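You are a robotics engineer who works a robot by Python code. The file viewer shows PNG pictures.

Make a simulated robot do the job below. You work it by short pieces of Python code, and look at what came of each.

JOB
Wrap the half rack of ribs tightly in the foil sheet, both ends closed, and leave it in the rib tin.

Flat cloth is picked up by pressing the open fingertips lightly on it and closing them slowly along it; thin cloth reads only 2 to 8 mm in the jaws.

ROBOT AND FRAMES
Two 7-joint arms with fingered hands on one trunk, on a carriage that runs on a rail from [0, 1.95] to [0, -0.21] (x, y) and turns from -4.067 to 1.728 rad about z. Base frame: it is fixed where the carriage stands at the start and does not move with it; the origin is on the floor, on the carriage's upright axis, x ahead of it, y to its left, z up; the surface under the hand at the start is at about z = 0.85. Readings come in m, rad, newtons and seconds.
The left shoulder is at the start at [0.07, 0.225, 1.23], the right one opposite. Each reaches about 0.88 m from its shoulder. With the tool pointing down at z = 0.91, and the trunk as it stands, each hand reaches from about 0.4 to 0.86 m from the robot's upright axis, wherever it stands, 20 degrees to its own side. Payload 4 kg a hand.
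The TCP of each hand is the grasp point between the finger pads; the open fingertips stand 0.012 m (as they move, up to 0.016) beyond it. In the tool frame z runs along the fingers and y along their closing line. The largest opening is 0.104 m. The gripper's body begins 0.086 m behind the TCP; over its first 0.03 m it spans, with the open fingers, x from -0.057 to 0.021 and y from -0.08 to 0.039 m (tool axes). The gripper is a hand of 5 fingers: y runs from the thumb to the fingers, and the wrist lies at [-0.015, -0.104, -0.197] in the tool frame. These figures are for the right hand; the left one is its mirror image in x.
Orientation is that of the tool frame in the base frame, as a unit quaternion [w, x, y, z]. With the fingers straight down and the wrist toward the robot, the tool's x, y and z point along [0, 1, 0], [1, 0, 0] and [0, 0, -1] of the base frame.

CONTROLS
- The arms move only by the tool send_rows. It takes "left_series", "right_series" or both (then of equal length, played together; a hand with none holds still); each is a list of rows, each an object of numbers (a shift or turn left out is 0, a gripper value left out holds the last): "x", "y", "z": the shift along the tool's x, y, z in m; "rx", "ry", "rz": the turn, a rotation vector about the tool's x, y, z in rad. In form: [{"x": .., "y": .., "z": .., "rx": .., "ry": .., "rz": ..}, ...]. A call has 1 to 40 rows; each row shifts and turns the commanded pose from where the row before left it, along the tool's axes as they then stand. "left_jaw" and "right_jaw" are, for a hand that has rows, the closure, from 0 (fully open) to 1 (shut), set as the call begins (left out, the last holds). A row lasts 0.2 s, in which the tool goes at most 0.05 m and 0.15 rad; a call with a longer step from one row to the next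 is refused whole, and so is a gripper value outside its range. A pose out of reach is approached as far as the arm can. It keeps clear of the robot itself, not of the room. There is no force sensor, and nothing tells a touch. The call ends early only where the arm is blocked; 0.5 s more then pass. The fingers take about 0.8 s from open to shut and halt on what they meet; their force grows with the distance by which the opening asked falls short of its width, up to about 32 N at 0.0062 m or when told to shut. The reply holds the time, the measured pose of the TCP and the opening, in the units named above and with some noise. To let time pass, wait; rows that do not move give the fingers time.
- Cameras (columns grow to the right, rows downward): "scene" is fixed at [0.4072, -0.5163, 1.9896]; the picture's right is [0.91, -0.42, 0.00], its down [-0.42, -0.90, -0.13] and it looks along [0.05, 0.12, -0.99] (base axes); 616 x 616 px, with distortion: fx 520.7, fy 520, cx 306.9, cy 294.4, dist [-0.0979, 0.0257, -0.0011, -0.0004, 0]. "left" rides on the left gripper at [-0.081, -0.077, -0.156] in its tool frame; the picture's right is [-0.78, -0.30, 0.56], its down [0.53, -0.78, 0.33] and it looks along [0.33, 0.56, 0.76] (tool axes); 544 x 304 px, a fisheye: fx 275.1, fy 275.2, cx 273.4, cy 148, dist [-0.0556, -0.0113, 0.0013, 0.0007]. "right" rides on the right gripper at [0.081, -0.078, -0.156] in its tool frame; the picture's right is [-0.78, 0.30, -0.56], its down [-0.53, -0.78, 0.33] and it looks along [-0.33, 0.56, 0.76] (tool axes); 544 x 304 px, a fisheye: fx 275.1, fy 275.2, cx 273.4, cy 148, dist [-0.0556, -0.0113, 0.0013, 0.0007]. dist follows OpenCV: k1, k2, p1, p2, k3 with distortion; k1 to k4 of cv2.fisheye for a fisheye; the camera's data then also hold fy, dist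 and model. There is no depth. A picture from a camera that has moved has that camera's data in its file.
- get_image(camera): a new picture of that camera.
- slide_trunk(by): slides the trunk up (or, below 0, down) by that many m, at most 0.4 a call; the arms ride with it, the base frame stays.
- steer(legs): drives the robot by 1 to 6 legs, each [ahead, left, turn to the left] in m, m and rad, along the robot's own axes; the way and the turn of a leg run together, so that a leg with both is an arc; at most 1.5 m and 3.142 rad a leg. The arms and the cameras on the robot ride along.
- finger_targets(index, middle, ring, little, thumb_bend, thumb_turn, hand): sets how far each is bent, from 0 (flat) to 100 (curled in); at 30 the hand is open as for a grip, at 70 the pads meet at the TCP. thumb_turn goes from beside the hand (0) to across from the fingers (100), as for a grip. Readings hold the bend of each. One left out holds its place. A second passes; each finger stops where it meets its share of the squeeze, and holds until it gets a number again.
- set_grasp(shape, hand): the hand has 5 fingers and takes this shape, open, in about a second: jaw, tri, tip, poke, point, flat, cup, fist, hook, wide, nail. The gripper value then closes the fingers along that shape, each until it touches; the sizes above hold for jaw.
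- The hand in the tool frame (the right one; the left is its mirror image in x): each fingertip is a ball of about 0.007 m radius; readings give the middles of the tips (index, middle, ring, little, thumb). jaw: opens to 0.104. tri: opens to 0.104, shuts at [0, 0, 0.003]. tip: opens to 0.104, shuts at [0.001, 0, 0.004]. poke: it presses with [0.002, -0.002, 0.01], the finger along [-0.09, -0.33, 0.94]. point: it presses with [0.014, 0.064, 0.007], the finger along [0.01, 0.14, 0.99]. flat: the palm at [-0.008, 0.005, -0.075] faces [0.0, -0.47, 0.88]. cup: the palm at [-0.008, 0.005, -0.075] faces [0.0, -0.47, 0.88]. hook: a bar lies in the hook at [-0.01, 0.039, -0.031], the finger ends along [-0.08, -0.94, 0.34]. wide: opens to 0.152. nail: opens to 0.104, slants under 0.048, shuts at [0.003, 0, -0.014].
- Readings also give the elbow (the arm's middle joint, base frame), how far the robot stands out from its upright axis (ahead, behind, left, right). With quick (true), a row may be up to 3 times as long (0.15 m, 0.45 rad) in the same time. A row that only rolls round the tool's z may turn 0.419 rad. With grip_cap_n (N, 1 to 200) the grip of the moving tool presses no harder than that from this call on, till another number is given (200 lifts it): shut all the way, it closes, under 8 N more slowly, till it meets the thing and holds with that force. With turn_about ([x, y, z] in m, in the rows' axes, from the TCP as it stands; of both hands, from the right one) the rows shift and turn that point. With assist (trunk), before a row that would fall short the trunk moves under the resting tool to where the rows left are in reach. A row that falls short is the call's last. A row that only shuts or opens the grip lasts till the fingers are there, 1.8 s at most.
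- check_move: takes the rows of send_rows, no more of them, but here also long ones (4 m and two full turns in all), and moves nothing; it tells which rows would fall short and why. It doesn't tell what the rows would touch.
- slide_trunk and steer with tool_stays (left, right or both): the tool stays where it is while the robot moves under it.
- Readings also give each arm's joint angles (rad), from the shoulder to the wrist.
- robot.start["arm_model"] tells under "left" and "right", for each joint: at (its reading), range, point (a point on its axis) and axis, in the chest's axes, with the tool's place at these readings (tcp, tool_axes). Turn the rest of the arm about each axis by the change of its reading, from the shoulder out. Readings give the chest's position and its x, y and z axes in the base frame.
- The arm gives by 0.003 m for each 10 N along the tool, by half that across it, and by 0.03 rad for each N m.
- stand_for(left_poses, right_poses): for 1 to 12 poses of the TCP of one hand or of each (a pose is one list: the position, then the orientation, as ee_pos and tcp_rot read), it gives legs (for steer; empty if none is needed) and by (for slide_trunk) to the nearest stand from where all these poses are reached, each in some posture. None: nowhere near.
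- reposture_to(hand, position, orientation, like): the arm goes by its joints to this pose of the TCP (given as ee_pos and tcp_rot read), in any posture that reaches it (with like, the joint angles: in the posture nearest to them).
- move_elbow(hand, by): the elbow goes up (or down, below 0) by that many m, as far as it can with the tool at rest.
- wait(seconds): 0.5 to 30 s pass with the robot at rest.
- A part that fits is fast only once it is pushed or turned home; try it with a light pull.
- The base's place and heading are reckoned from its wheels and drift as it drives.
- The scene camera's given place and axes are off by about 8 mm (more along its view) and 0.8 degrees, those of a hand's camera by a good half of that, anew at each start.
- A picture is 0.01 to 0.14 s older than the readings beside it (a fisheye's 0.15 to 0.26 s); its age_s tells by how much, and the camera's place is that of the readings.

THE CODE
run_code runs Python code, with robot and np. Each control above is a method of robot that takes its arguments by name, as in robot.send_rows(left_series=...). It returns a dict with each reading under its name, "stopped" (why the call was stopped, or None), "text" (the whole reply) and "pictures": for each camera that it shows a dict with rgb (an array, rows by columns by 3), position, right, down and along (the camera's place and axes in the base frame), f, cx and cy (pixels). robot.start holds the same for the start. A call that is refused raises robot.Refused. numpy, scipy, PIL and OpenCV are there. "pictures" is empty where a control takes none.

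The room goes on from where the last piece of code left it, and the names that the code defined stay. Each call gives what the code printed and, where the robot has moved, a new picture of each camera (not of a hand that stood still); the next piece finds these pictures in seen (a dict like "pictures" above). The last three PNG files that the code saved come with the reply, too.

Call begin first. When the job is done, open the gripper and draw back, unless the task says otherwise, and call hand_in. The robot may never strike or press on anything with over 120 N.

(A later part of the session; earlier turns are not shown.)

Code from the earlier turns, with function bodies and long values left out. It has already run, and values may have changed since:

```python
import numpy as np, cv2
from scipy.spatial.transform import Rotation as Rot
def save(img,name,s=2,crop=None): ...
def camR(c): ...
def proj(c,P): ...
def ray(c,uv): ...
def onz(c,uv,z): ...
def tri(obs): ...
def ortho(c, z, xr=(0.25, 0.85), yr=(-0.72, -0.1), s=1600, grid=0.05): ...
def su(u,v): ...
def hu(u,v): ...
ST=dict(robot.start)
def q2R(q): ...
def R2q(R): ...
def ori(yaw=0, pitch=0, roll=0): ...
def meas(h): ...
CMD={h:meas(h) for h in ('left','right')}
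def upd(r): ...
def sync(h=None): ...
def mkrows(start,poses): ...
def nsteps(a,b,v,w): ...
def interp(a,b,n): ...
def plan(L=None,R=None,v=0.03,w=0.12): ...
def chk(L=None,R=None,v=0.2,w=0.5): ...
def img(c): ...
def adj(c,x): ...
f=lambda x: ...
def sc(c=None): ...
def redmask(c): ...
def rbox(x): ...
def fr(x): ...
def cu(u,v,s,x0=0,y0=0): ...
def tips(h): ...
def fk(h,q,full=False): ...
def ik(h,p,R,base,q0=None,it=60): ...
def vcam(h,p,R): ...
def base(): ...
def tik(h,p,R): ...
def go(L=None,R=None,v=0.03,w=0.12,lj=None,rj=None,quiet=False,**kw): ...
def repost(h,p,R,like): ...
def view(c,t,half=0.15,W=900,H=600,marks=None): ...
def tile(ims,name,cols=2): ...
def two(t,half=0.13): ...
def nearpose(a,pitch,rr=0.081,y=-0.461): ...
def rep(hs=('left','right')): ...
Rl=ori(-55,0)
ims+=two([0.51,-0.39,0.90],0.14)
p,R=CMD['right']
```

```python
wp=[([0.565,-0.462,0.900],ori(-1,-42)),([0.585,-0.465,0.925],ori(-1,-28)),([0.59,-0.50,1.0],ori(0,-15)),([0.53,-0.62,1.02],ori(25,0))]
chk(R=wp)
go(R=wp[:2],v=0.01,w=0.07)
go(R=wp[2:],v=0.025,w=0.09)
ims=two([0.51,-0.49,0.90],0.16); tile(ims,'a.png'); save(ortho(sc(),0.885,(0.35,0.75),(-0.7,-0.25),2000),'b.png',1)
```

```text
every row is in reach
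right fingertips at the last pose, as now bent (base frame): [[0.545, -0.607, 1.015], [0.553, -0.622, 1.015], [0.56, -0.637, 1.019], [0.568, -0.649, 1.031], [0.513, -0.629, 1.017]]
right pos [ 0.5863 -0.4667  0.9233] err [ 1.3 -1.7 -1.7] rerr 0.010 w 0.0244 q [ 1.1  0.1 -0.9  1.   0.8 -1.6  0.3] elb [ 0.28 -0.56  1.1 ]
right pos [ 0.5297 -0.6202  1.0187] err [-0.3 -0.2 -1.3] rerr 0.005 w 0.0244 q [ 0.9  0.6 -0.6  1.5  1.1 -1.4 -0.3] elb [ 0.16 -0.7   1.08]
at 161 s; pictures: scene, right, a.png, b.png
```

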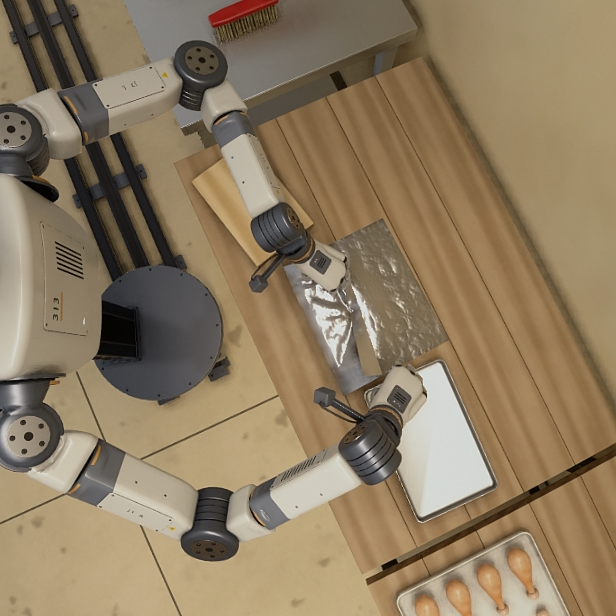

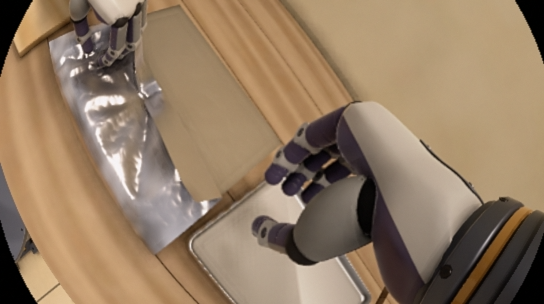

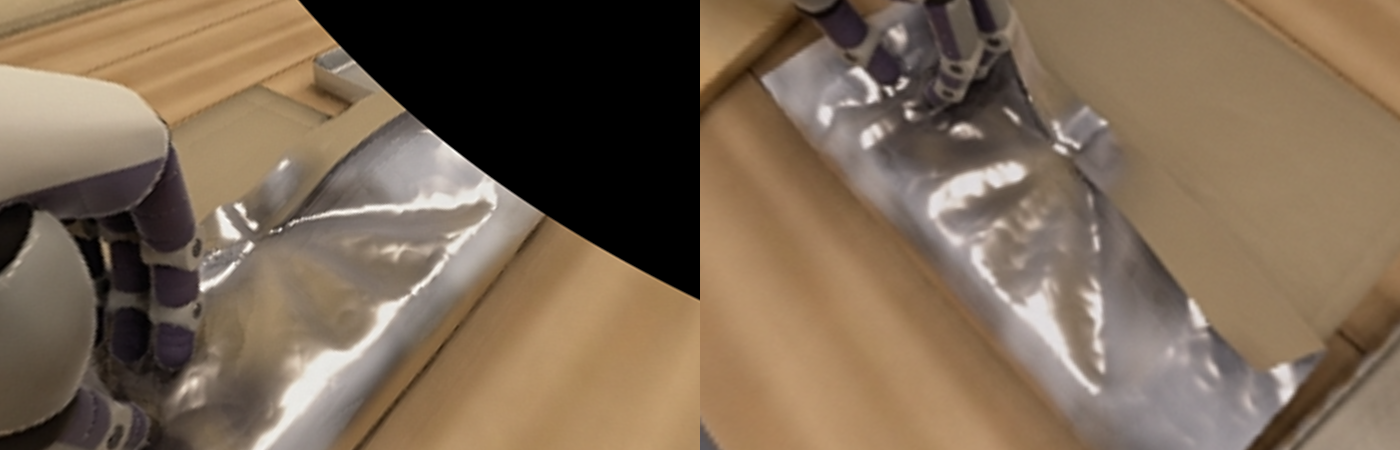

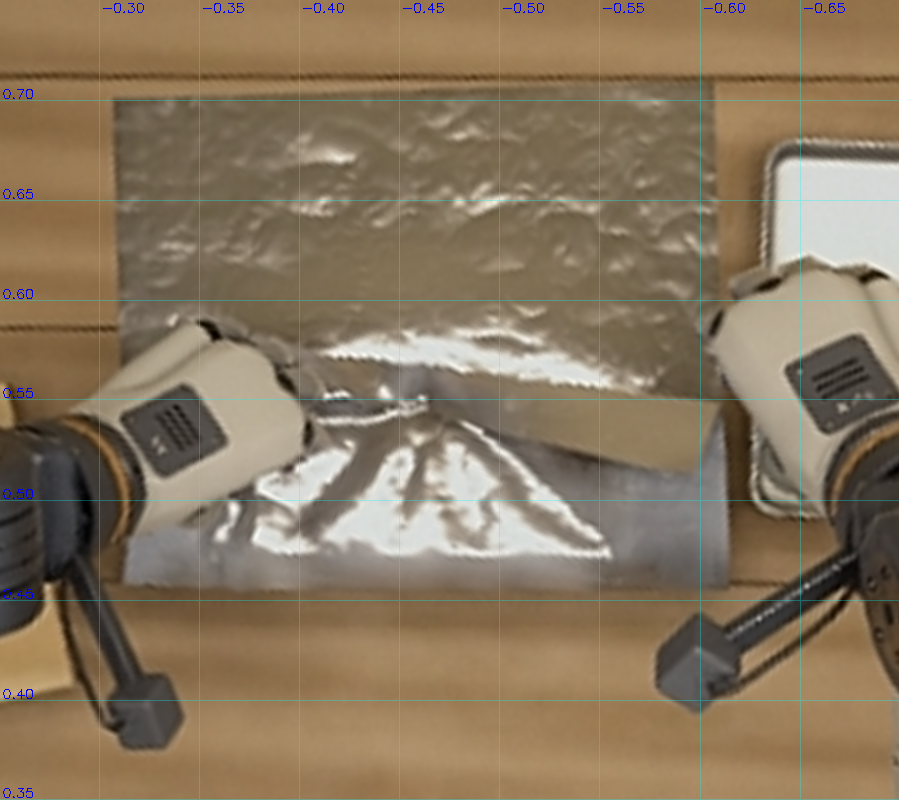

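```python
Rr_=ori(8,25)
chk(R=[([0.47,-0.535,0.96],Rr_),([0.535,-0.535,0.90],Rr_)])
go(R=([0.465,-0.535,0.96],Rr_),rj=0.9)
go(R=([0.485,-0.535,0.925],Rr_),v=0.01)
ims=two([0.51,-0.52,0.90],0.13)
go(R=([0.515,-0.535,0.902],Rr_),v=0.006)
ims+=two([0.51,-0.52,0.90],0.13)
tile(ims,'a.png'); print(tips('right'))
```

```text
every row is in reach
right fingertips at the last pose, as now bent (base frame): [[0.553, -0.526, 0.903], [0.555, -0.543, 0.903], [0.556, -0.56, 0.907], [0.555, -0.575, 0.919], [0.518, -0.537, 0.888]]
right pos [ 0.4663 -0.5338  0.9598] err [ 1.3  1.2 -0.2] rerr 0.003 w 0.01 q [ 0.3  0.7 -0.4  2.1  0.6 -0.9  0.3] elb [ 0.01 -0.68  0.98]
right pos [ 0.4842 -0.5349  0.9246] err [-0.8  0.1 -0.4] rerr 0.004 w 0.0101 q [ 0.3  0.7 -0.5  2.   0.5 -0.8  0.2] elb [ 0.02 -0.67  0.97]
right pos [ 0.5151 -0.5357  0.9032] err [ 0.1 -0.7  1.2] rerr 0.006 w 0.0104 q [ 0.3  0.6 -0.5  1.9  0.5 -0.8  0.2] elb [ 0.04 -0.65  0.97]
[[ 0.5268 -0.5275  0.9045]
 [ 0.5289 -0.5453  0.904 ]
 [ 0.5308 -0.5622  0.9088]
 [ 0.5294 -0.5759  0.921 ]
 [ 0.5056 -0.5376  0.8955]]
at 166 s; pictures: scene, right, a.png
```

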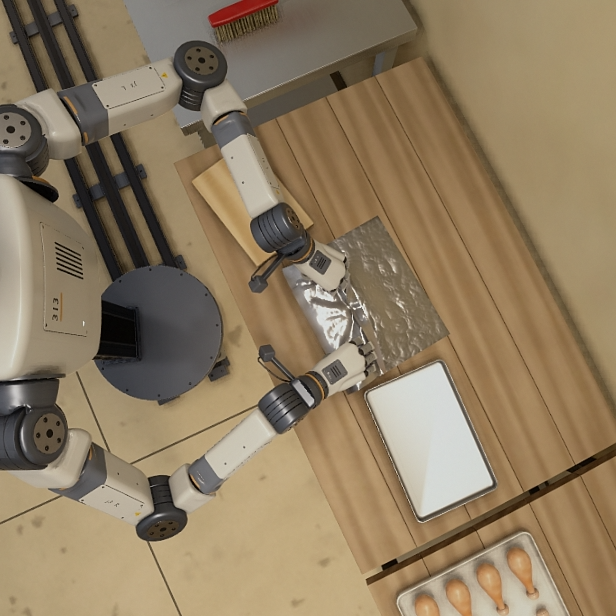

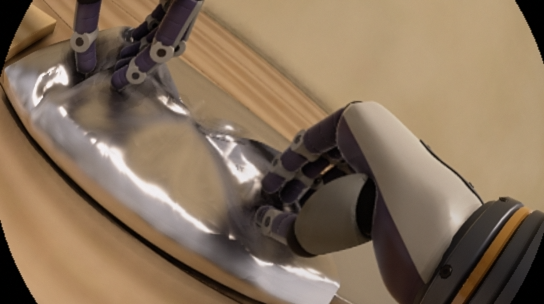

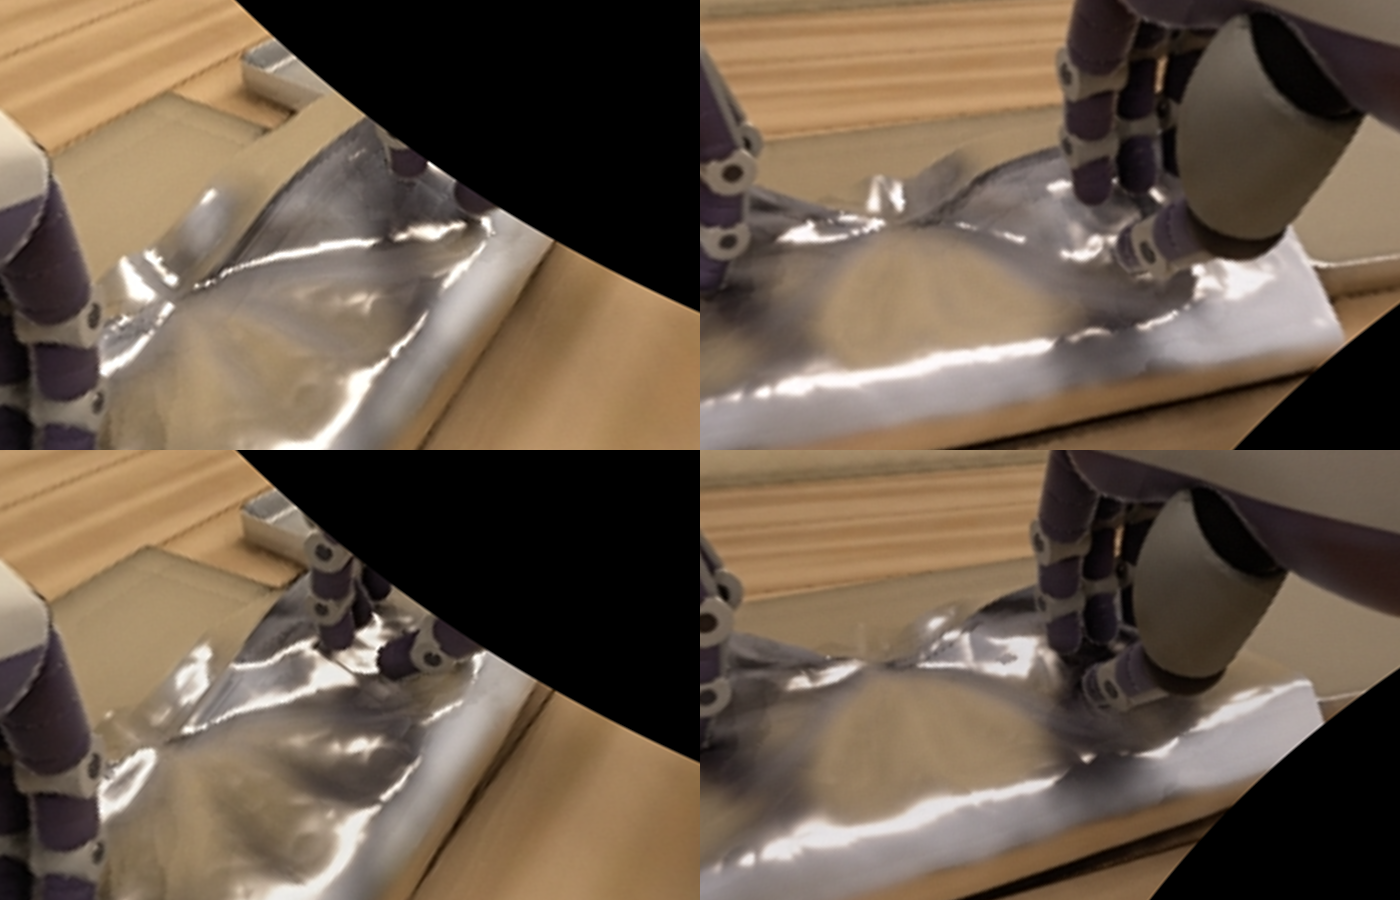

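```python
go(L=([0.515,-0.38,0.95],None),R=([0.51,-0.535,0.96],None),v=0.012)
go(L=([0.59,-0.26,0.96],ori(-95,25)),R=([0.58,-0.66,0.97],ori(75,20)),v=0.025,w=0.09)
tile([view(img('left'),[0.51,-0.42,0.88],0.15),view(img('right'),[0.51,-0.50,0.88],0.15)],'a.png',1); save(ortho(sc(),0.885,(0.35,0.75),(-0.7,-0.25),2000),'b.png',1)
```

```text
left pos [ 0.5163 -0.3806  0.9526] err [ 1.3 -0.6  2.6] rerr 0.000 w 0.0159 q [ 1.2  0.5 -1.4  1.8  0.9 -1.1  0.7] elb [0.46 0.03 1.13]
right pos [ 0.5096 -0.5354  0.9588] err [-0.4 -0.4 -1.2] rerr 0.004 w 0.0104 q [ 0.4  0.6 -0.5  2.   0.6 -0.9  0.2] elb [ 0.05 -0.66  0.98]
t: 173.8
right hand out of reach, approached as far as the arm can: row 14 (row 14: the arm is stretched; short by 0.01 m and 0.087 rad)
left joints allow a turn about the tool's z of: [2.269, -0.524]
right joints allow a turn about the tool's z of: [0.0, 0.0]
left pos [ 0.5914 -0.2577  0.9601] err [1.4 2.3 0.1] rerr 0.006 w 0.0159 q [ 1.   0.9 -1.1  1.5  2.1 -0.9 -1.1] elb [0.41 0.15 1.11]
right pos [ 0.5765 -0.65    0.9696] err [-3.5 10.  -0.4] rerr 0.104 w 0.0104 q [ 1.3  0.3 -0.7  0.2  1.7 -1.7 -1.8] elb [ 0.27 -0.64  1.17]
Traceback (most recent call last):
  File "code41", line 3, in <module>
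    go(L=([0.59,-0.26,0.96],ori(-95,25)),R=([0.58,-0.66,0.97],ori(75,20)),v=0.025,w=0.09)
    ~~^^^^^^^^^^^^^^^^^^^^^^^^^^^^^^^^^^^^^^^^^^^^^^^^^^^^^^^^^^^^^^^^^^^^^^^^^^^^^^^^^^^
  File "code15", line 14, in go
    rep(out.keys()); sync(); raise RuntimeError('stopped/short')
                             ^^^^^^^^^^^^^^^^^^^^^^^^^^^^^^^^^^^
RuntimeError: stopped/short
at 174 s; pictures: scene, right, left
```

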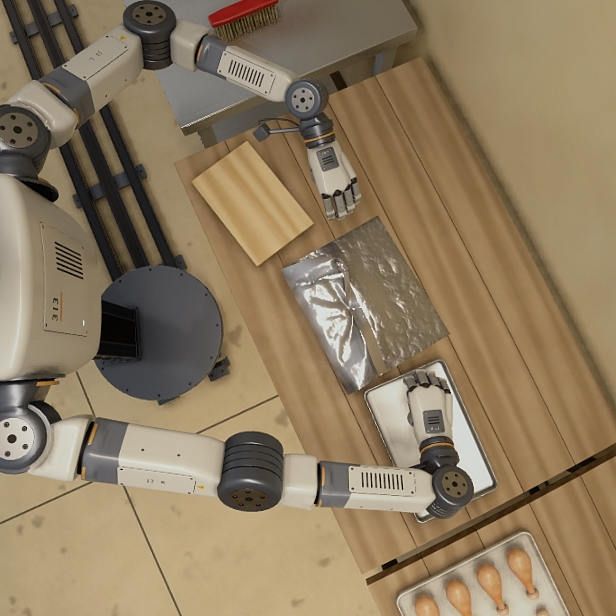

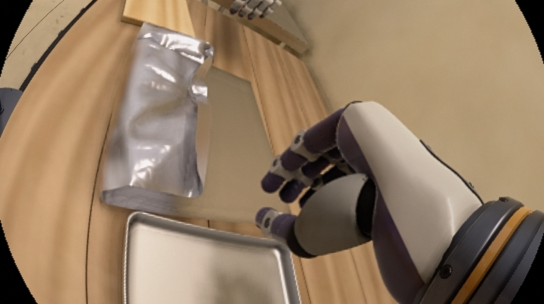

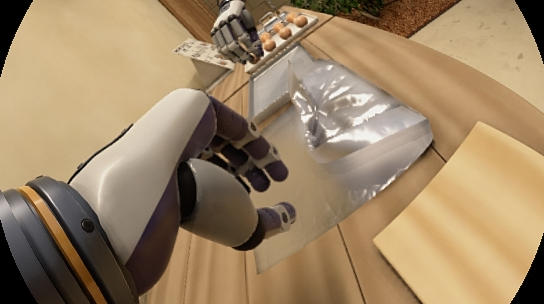

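```python
tile([view(img('left'),[0.51,-0.40,0.88],0.15),view(img('right'),[0.51,-0.50,0.88],0.15)],'a.png',1); save(ortho(sc(),0.885,(0.35,0.75),(-0.7,-0.25),2000),'b.png',1)
```

```text
at 174 s; pictures: a.png, b.png
```

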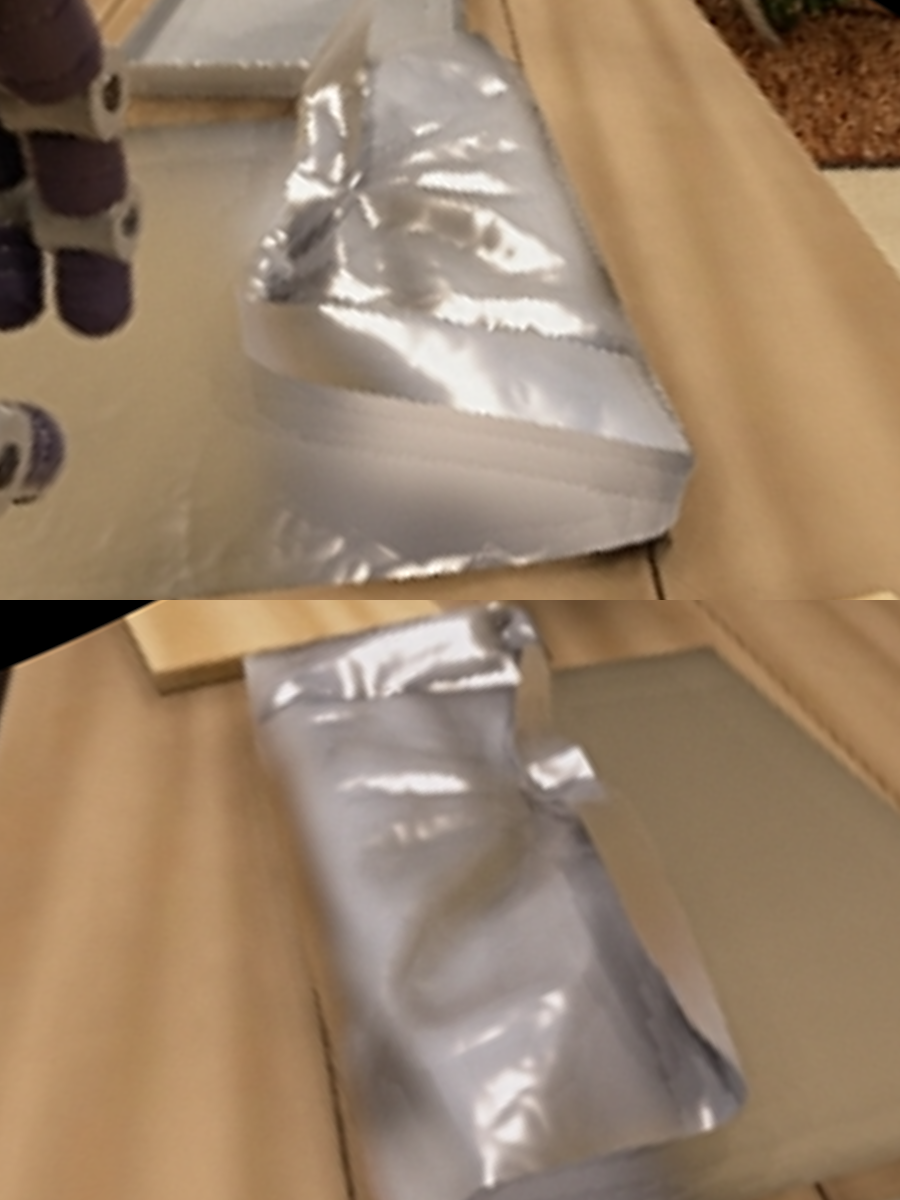

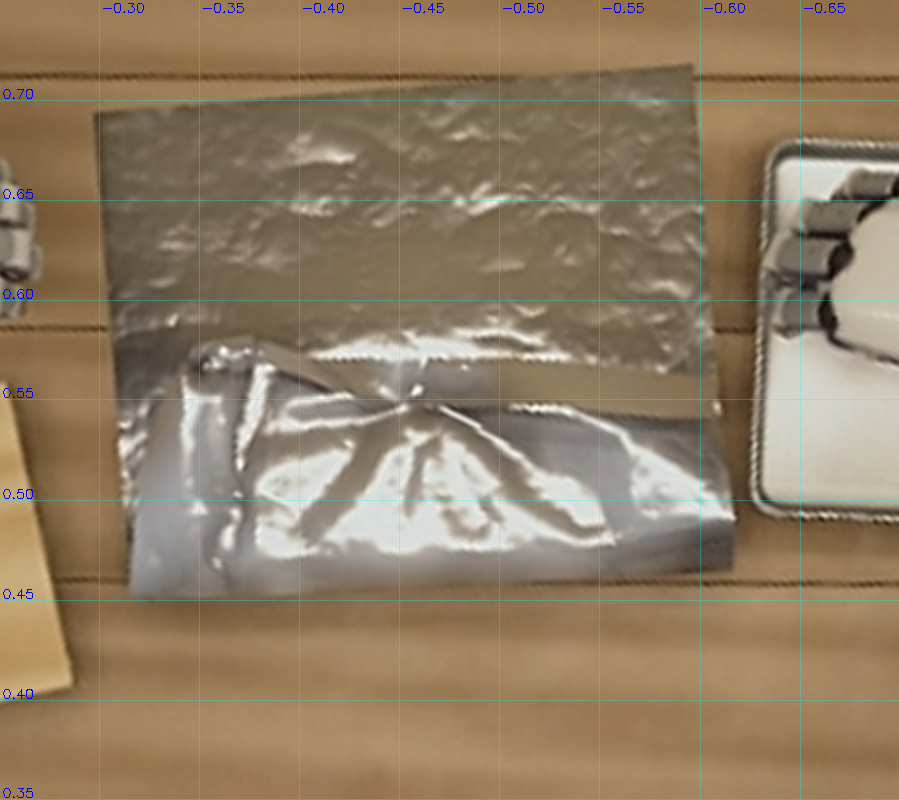

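```python
vl=view(img('left'),[0.51,-0.40,0.88],0.15); vr=view(img('right'),[0.51,-0.50,0.88],0.15); s=sc()
def so(x,y,z=0.885): return (s,proj(s,[x,y,z]))
print('ridge right end',tri([(vr,(742,497)),so(0.565,-0.608)]))
print('hem corner',tri([(vr,(660,368)),so(0.542,-0.606)]))
print('centre',tri([(vr,(527,190)),(vl,(352,185)),so(0.547,-0.458)]))
print('left corner',tri([(vr,(520,30)),(vl,(262,270)),so(0.572,-0.36)]))
print(onz(s,proj(s,[[0.693,-0.297,0.885],[0.718,-0.596,0.885]]),0.852))
save(view(img('right'),[0.55,-0.55,0.9],0.08),'a.png',1)
```

```text
ridge right end (array([ 0.5625, -0.6066,  0.893 ]), [0.0015, 0.0015])
hem corner (array([ 0.5348, -0.6013,  0.9397]), [0.0007, 0.0007])
centre (array([ 0.5459, -0.4595,  0.8926]), [0.002, 0.0019, 0.0011])
left corner (array([ 0.5681, -0.3669,  0.9118]), [0.0037, 0.0032, 0.003])
[[ 0.7015 -0.2904  0.852 ]
 [ 0.7272 -0.5984  0.852 ]]
at 174 s; pictures: a.png
```

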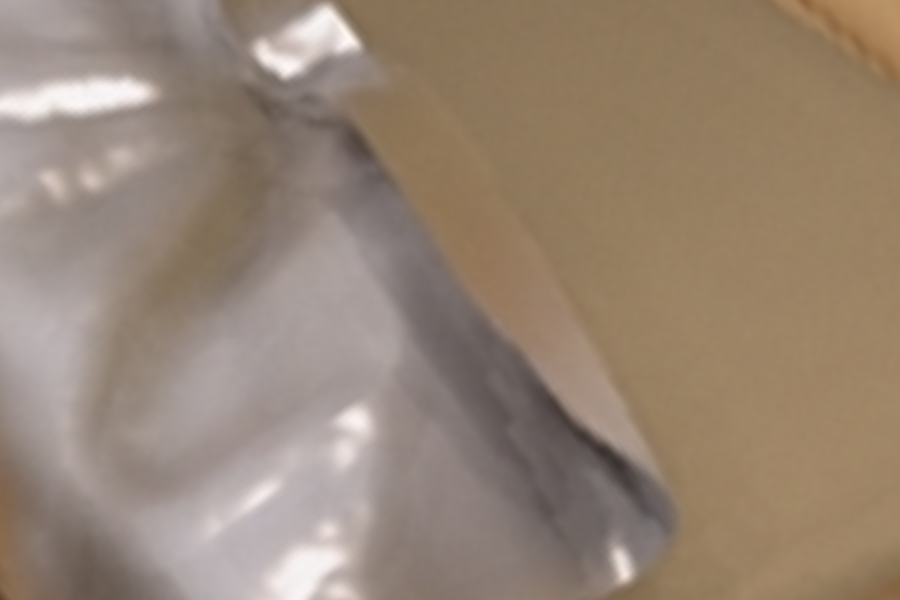

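```python
go(R=[([0.53,-0.62,0.99],ori(40,10)),([0.45,-0.525,0.97],ori(3,0))],rj=0.05,w=0.1)
go(L=([0.60,-0.27,0.95],ori(-95,28)))
Rm=ori(3,0)
go(R=([0.46,-0.52,0.928],Rm),v=0.012)
go(R=([0.49,-0.52,0.912],Rm),v=0.008)
ims=two([0.53,-0.50,0.89],0.13)
go(R=([0.502,-0.519,0.902],Rm),v=0.006)
go(R=([0.502,-0.519,0.872],Rm),v=0.005)
ims+=two([0.53,-0.50,0.89],0.13)
tile(ims,'a.png'); print(tips('right'))
```

```text
right pos [ 0.4487 -0.5248  0.9712] err [-1.3  0.2  1.2] rerr 0.005 w 0.0942 q [ 0.8  0.8 -0.8  2.1  0.8 -1.4  0.6] elb [ 0.1  -0.72  1.06]
left pos [ 0.5995 -0.2723  0.9494] err [-0.5 -2.3 -0.6] rerr 0.006 w 0.0159 q [ 0.9  0.8 -1.1  1.4  2.2 -0.9 -1.2] elb [0.41 0.14 1.09]
right pos [ 0.457  -0.5211  0.9275] err [-3.  -1.1 -0.5] rerr 0.005 w 0.0942 q [ 0.7  0.7 -0.8  2.   0.7 -1.3  0.6] elb [ 0.09 -0.71  1.04]
right pos [ 0.4869 -0.5209  0.9122] err [-3.1 -0.9  0.2] rerr 0.005 w 0.0942 q [ 0.7  0.7 -0.9  1.9  0.7 -1.3  0.5] elb [ 0.11 -0.7   1.03]
right pos [ 0.5001 -0.5181  0.9015] err [-1.9  0.9 -0.5] rerr 0.007 w 0.0942 q [ 0.7  0.6 -0.9  1.8  0.7 -1.2  0.5] elb [ 0.12 -0.69  1.03]
right pos [ 0.5007 -0.5203  0.8717] err [-1.3 -1.3 -0.3] rerr 0.007 w 0.0942 q [ 0.7  0.6 -0.9  1.8  0.6 -1.2  0.5] elb [ 0.11 -0.68  1.02]
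[[ 0.5565 -0.5114  0.8693]
 [ 0.5567 -0.5283  0.8678]
 [ 0.5595 -0.5449  0.8727]
 [ 0.5581 -0.5594  0.8894]
 [ 0.4437 -0.524   0.8689]]
at 183 s; pictures: scene, right, left, a.png
```

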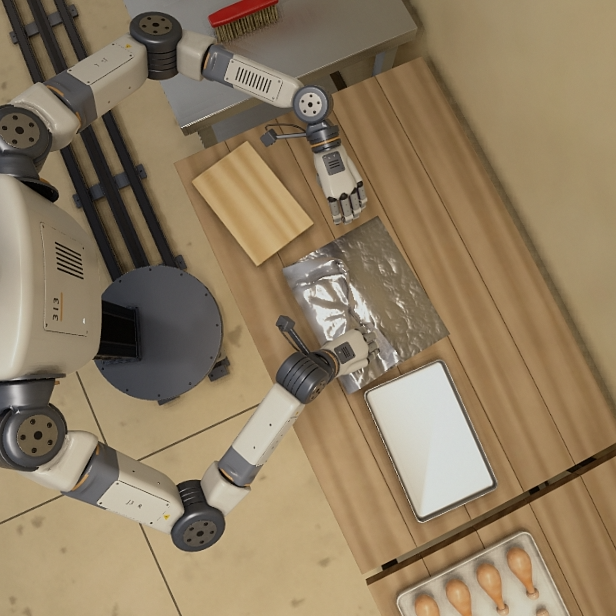

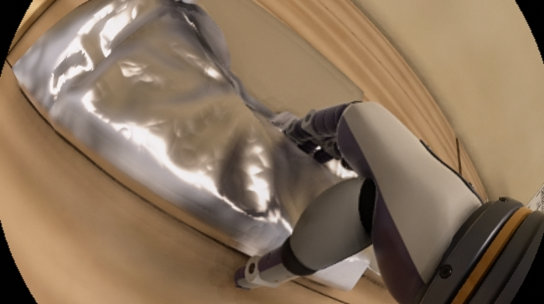

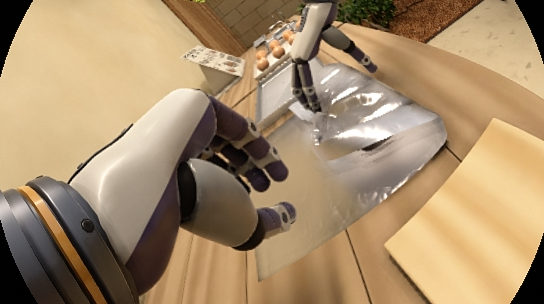

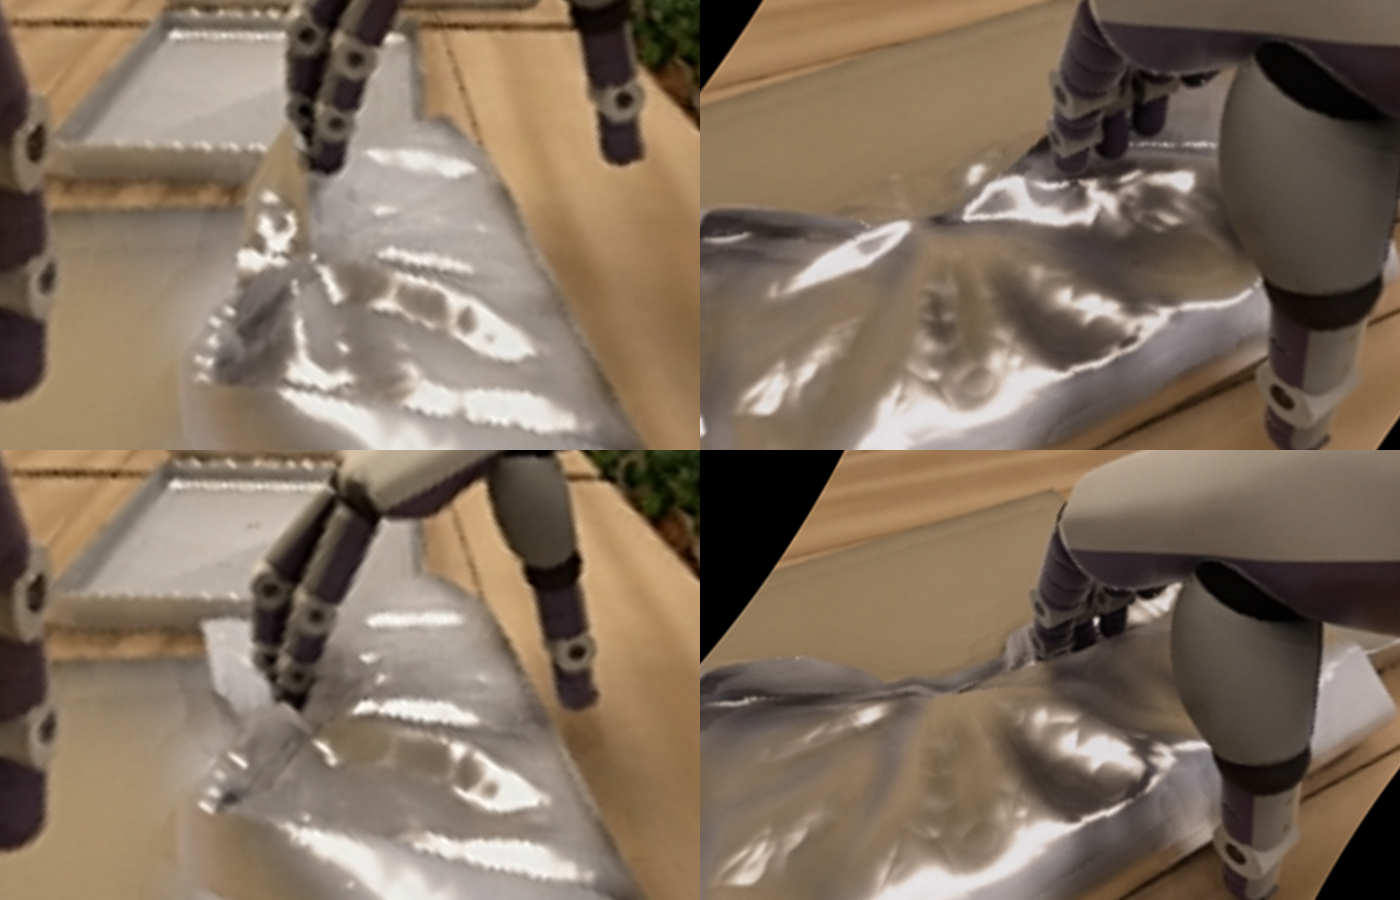

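```python
ims=[]
go(R=([0.502,-0.519,0.868],Rm),v=0.004,quiet=True)
go(R=[(None,None)]*5,rj=0.3,grip_cap_n=8); print(tips('right')[[1,4]])
go(R=[(None,None)]*2,rj=0.03,quiet=True)
go(R=([0.502,-0.519,0.925],Rm),v=0.012,quiet=True)
ims.append(view(img('left'),[0.53,-0.47,0.89],0.13,700,450))
for y,x in ((-0.452,0.499),(-0.385,0.496)):
    go(R=([x-0.006,y,0.925],Rm),v=0.015,quiet=True)
    go(R=[([x,y,0.90],Rm),([x,y,0.868],Rm)],v=0.005)
    go(R=[(None,None)]*5,rj=0.3); print(tips('right')[[1,4]])
    ims.append(view(img('left'),[0.53,-0.44,0.89],0.13,700,450))
    go(R=[(None,None)]*2,rj=0.03,quiet=True)
    go(R=([x,y,0.925],Rm),v=0.012,quiet=True)
go(R=([0.50,-0.62,0.98],ori(35,5)))
ims.append(view(img('left'),[0.53,-0.44,0.89],0.13,700,450))
tile(ims,'a.png'); save(view(img('right'),[0.51,-0.47,0.88],0.17),'c.png',1); save(ortho(sc(),0.885,(0.35,0.75),(-0.7,-0.25),2000),'b.png',1)
```

```text
right pos [ 0.4995 -0.5199  0.8671] err [-2.5 -0.9 -0.9] rerr 0.007 w 0.0853 q [ 0.7  0.6 -0.9  1.8  0.6 -1.2  0.5] elb [ 0.11 -0.68  1.02]
[[ 0.5498 -0.5278  0.8629]
 [ 0.4491 -0.5228  0.8641]]
right pos [ 0.4975 -0.4517  0.8684] err [-1.5  0.3  0.4] rerr 0.007 w 0.0957 q [ 0.7  0.5 -1.   1.8  0.5 -1.3  0.6] elb [ 0.14 -0.66  1.01]
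right pos [ 0.4975 -0.4518  0.8686] err [-1.5  0.2  0.6] rerr 0.012 w 0.0818 q [ 0.7  0.5 -1.   1.8  0.5 -1.3  0.6] elb [ 0.14 -0.66  1.01]
[[ 0.5468 -0.4602  0.8648]
 [ 0.4462 -0.4541  0.8658]]
right pos [ 0.4931 -0.3856  0.8661] err [-2.9 -0.6 -1.9] rerr 0.008 w 0.0946 q [ 0.7  0.4 -1.1  1.8  0.4 -1.3  0.7] elb [ 0.16 -0.62  0.99]
right pos [ 0.4933 -0.3856  0.8657] err [-2.7 -0.6 -2.3] rerr 0.013 w 0.0838 q [ 0.7  0.4 -1.1  1.8  0.4 -1.3  0.7] elb [ 0.16 -0.62  0.99]
[[ 0.5427 -0.3946  0.8618]
 [ 0.4402 -0.3882  0.8613]]
right pos [ 0.4971 -0.6187  0.9784] err [-2.9  1.3 -1.6] rerr 0.006 w 0.1005 q [ 0.9  0.8 -0.7  1.6  1.4 -1.2 -0.5] elb [ 0.1  -0.73  1.09]
at 214 s; pictures: scene, right, a.png, c.png, b.png
```

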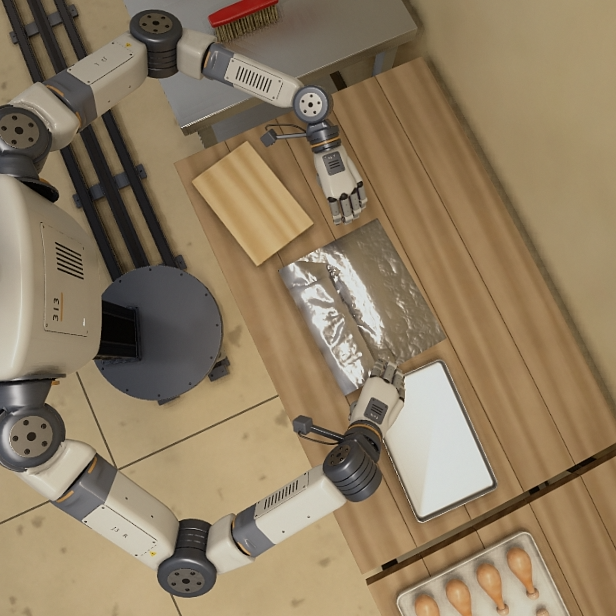

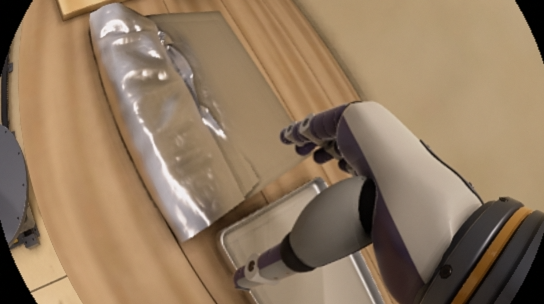

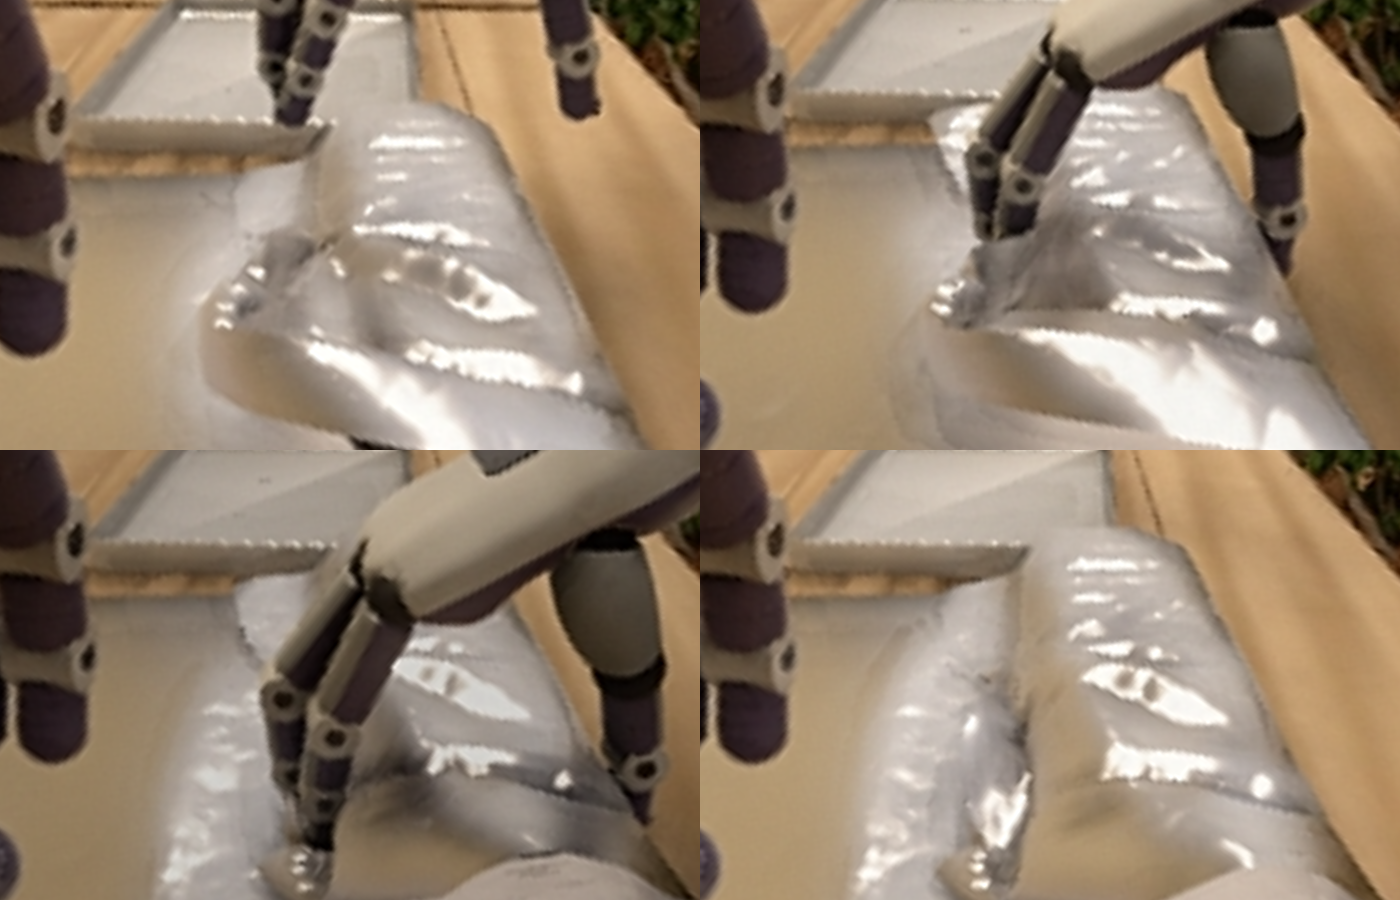

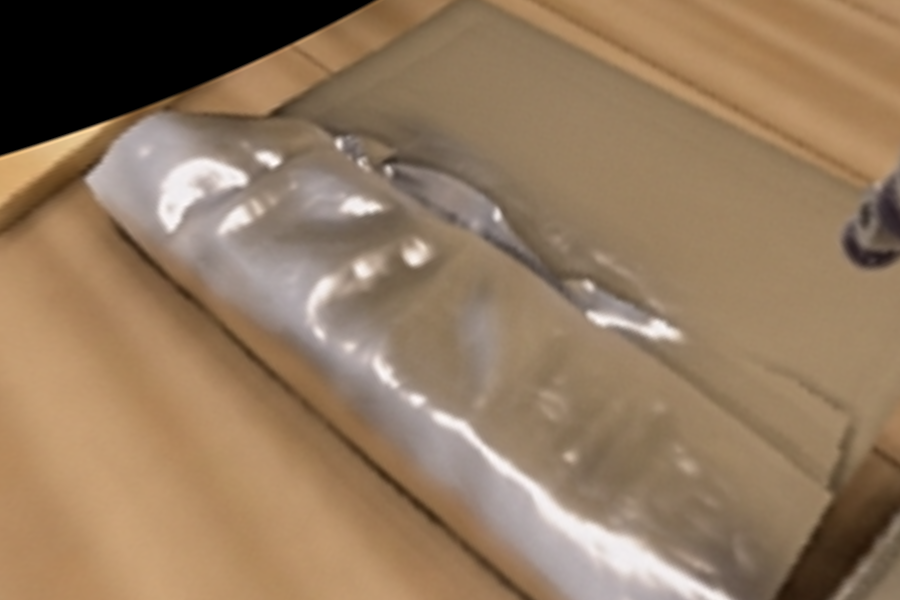

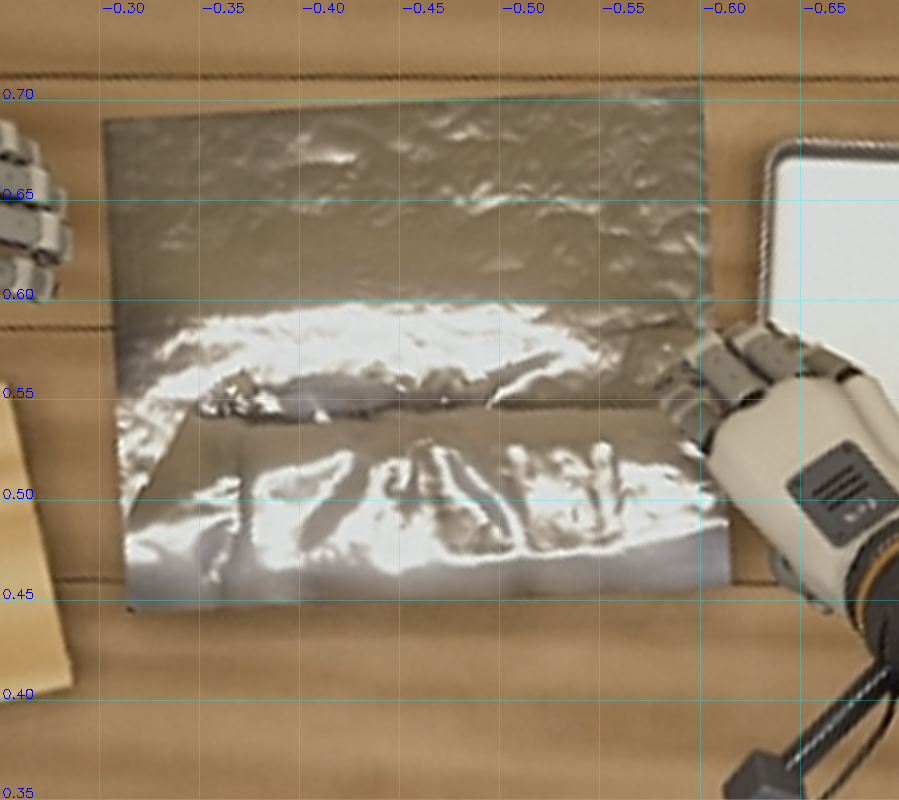

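```python
s=sc(); Cc=onz(s,proj(s,[[0.690,-0.302,0.885],[0.707,-0.601,0.885]]),0.852); print(Cc)
E=Cc.mean(0); ev=(Cc[0]-Cc[1]); ev/=np.linalg.norm(ev); eu=np.array([ev[1],-ev[0],0]); fy=np.degrees(np.arctan2(eu[1],eu[0])); print(E,eu,fy)
pL=E+0.088*ev-0.040*eu; pR=E-0.088*ev-0.040*eu
RL,RR=ori(fy-14),ori(fy+14)
def at(p,z): return np.array([p[0],p[1],z])
chk(L=[(at(pL,0.95),RL),(at(pL,0.86),RL)],R=[(at(pR,0.95),RR),(at(pR,0.86),RR)])
go(L=(at(pL,0.95)+[0,0.04,0],RL),R=(at(pR,0.95)-[0,0.02,0],RR),lj=0.5,rj=0.5)
go(L=(at(pL,0.875),RL),R=(at(pR,0.875),RR),v=0.015)
print(tips('left'),tips('right'))
tile([ortho(img('left'),0.852,(0.5,0.8),(-0.65,-0.25),1800),ortho(img('right'),0.852,(0.5,0.8),(-0.65,-0.25),1800)],'a.png')
```

```text
[[ 0.6984 -0.2956  0.852 ]
 [ 0.7159 -0.6035  0.852 ]]
[ 0.7071 -0.4495  0.852 ] [0.9984 0.0568 0.    ] 3.2569165981125647
every row is in reach
left fingertips at the last pose, as now bent (base frame): [[0.675, -0.374, 0.857], [0.679, -0.358, 0.857], [0.683, -0.342, 0.86], [0.688, -0.327, 0.873], [0.646, -0.363, 0.858]]
right fingertips at the last pose, as now bent (base frame): [[0.723, -0.516, 0.856], [0.729, -0.532, 0.855], [0.734, -0.548, 0.859], [0.733, -0.563, 0.876], [0.615, -0.557, 0.857]]
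left pos [ 0.6628 -0.3255  0.9499] err [ 0.6 -1.5 -0.1] rerr 0.008 w 0.0508 q [ 1.3  0.5 -1.4  1.5  0.7 -1.3  1.2] elb [0.47 0.02 1.16]
right pos [ 0.6693 -0.5593  0.9479] err [-2.9  0.4 -2.1] rerr 0.011 w 0.051 q [ 1.2  0.3 -0.9  0.9  1.1 -1.1 -0.2] elb [ 0.26 -0.62  1.11]
left pos [ 0.6602 -0.3671  0.875 ] err [-2.  -3.1  0. ] rerr 0.006 w 0.0508 q [ 1.2  0.3 -1.5  1.3  0.6 -1.2  1.3] elb [ 0.46 -0.03  1.12]
right pos [ 0.6694 -0.5386  0.8733] err [-2.8  1.1 -1.7] rerr 0.011 w 0.051 q [ 1.1  0.2 -0.9  0.8  1.  -0.9 -0.3] elb [ 0.26 -0.6   1.08]
[[ 0.6919 -0.3791  0.8708]
 [ 0.695  -0.3623  0.8712]
 [ 0.6979 -0.3456  0.8737]
 [ 0.7029 -0.332   0.8869]
 [ 0.6258 -0.3605  0.8714]] [[ 0.6995 -0.523   0.869 ]
 [ 0.704  -0.5394  0.8688]
 [ 0.7107 -0.5548  0.8734]
 [ 0.7151 -0.5677  0.8851]
 [ 0.6373 -0.5495  0.8699]]
at 219 s; pictures: scene, right, left, a.png
```

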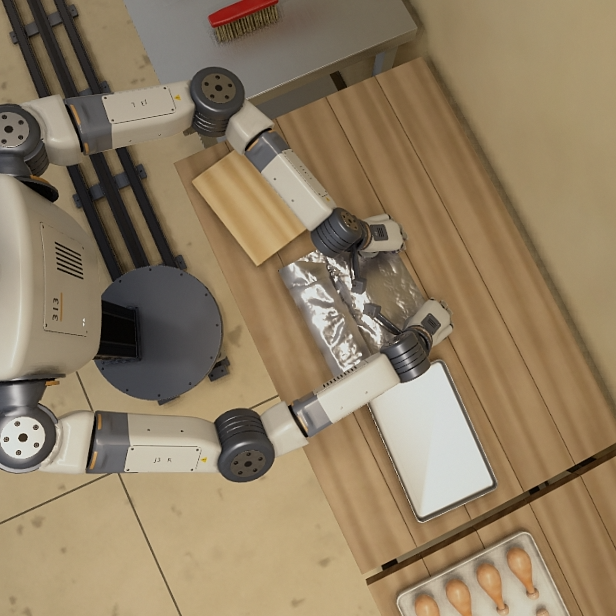

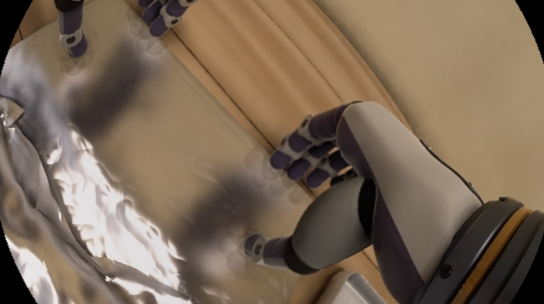

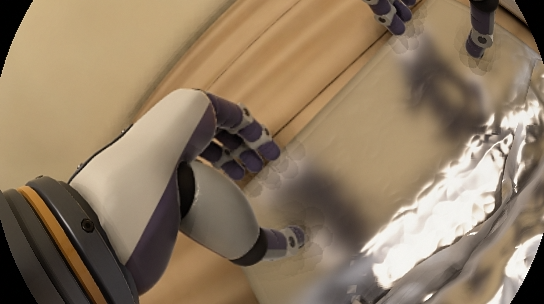

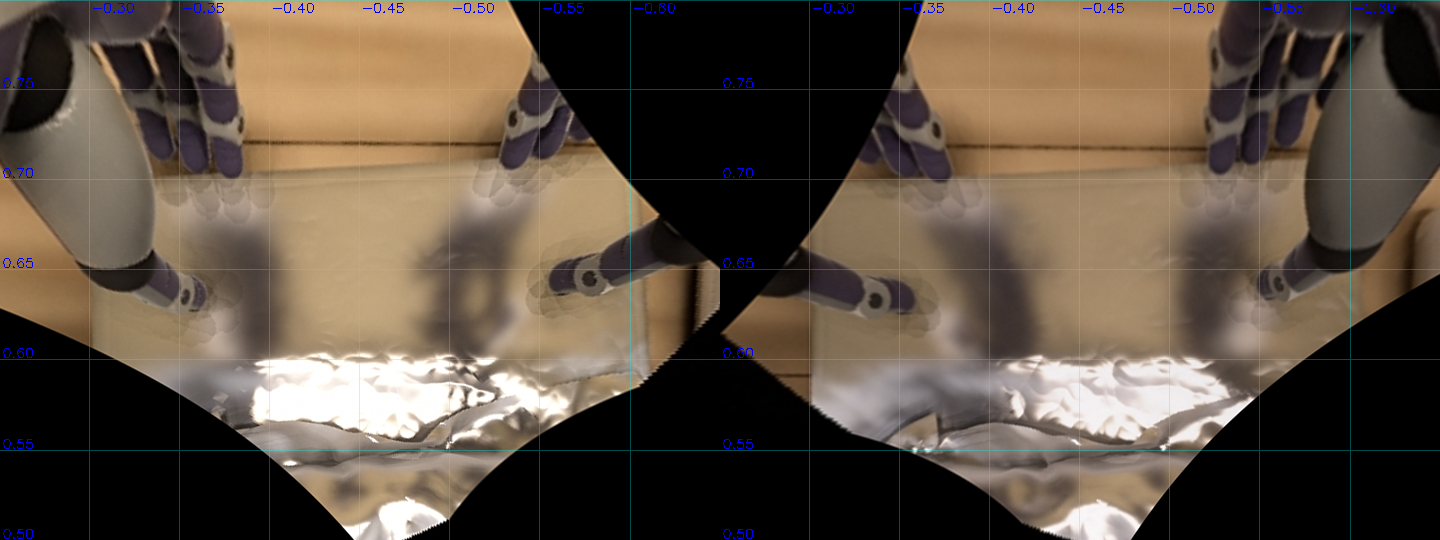

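```python
go(L=(at(pL,0.866),RL),R=(at(pR,0.866),RR),v=0.005,quiet=True)
go(L=(at(pL,0.8605),RL),R=(at(pR,0.8605),RR),v=0.002)
def look2(t,half=0.13): return [view(img('left'),t,half,700,450),view(img('right'),t,half,700,450)]
ims=[]
for k,j in enumerate((0.62,0.75,0.88)):
    d=0.005*(k+1)
    go(L=[(at(pL-d*eu,0.8605),RL)],R=[(at(pR-d*eu,0.8605),RR)],lj=j,rj=j,v=0.0025,grip_cap_n=12)
    if k==1: ims+=look2([0.66,-0.45,0.87],0.15)
go(L=[(None,None)]*6,R=[(None,None)]*6,lj=1,rj=1)
ims+=look2([0.65,-0.45,0.87],0.15)
tile(ims,'a.png'); print(tips('left'),tips('right'))
```

```text
left pos [ 0.6626 -0.3671  0.8626] err [ 0.4 -3.1  2.1] rerr 0.006 w 0.0511 q [ 1.2  0.3 -1.5  1.3  0.6 -1.2  1.3] elb [ 0.46 -0.03  1.11]
right pos [ 0.6711 -0.5399  0.8612] err [-1.1 -0.2  0.7] rerr 0.011 w 0.0515 q [ 1.1  0.2 -0.9  0.8  1.  -0.9 -0.3] elb [ 0.25 -0.6   1.08]
left pos [ 0.6572 -0.3667  0.8618] err [-0.  -2.5  1.3] rerr 0.005 w 0.0307 q [ 1.2  0.3 -1.5  1.3  0.6 -1.2  1.3] elb [ 0.46 -0.03  1.11]
right pos [ 0.6667 -0.5397  0.8611] err [-0.5  0.3  0.6] rerr 0.011 w 0.0329 q [ 1.   0.2 -0.9  0.8  1.  -0.9 -0.3] elb [ 0.25 -0.6   1.07]
left pos [ 0.6502 -0.3673  0.8619] err [-2.  -2.8  1.4] rerr 0.004 w 0.0218 q [ 1.2  0.3 -1.5  1.3  0.6 -1.2  1.3] elb [ 0.46 -0.03  1.11]
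right pos [ 0.6608 -0.5392  0.8615] err [-1.4  1.   1. ] rerr 0.011 w 0.0168 q [ 1.   0.3 -0.9  0.9  1.  -0.9 -0.3] elb [ 0.24 -0.61  1.07]
left pos [ 0.6466 -0.3673  0.8619] err [-0.6 -2.5  1.4] rerr 0.005 w 0.0134 q [ 1.2  0.3 -1.5  1.3  0.6 -1.2  1.3] elb [ 0.46 -0.03  1.11]
right pos [ 0.6551 -0.5386  0.8612] err [-2.1  1.9  0.7] rerr 0.011 w 0.0141 q [ 1.   0.3 -0.9  0.9  1.  -0.9 -0.2] elb [ 0.24 -0.61  1.07]
left pos [ 0.6464 -0.3663  0.8618] err [-0.8 -1.5  1.3] rerr 0.006 w 0.005 q [ 1.2  0.3 -1.5  1.3  0.6 -1.2  1.3] elb [ 0.46 -0.03  1.11]
right pos [ 0.6555 -0.5402  0.8603] err [-1.7  0.3 -0.2] rerr 0.011 w 0.0087 q [ 1.   0.3 -0.9  0.9  1.  -0.9 -0.2] elb [ 0.24 -0.61  1.07]
[[ 0.6562 -0.3745  0.8588]
 [ 0.6545 -0.3563  0.8606]
 [ 0.657  -0.3398  0.862 ]
 [ 0.6609 -0.3265  0.8738]
 [ 0.6448 -0.3669  0.8621]] [[ 0.6637 -0.531   0.8577]
 [ 0.6665 -0.5479  0.858 ]
 [ 0.6702 -0.5649  0.8593]
 [ 0.6767 -0.578   0.8719]
 [ 0.6532 -0.5401  0.8614]]
at 226 s; pictures: scene, right, left, a.png
```

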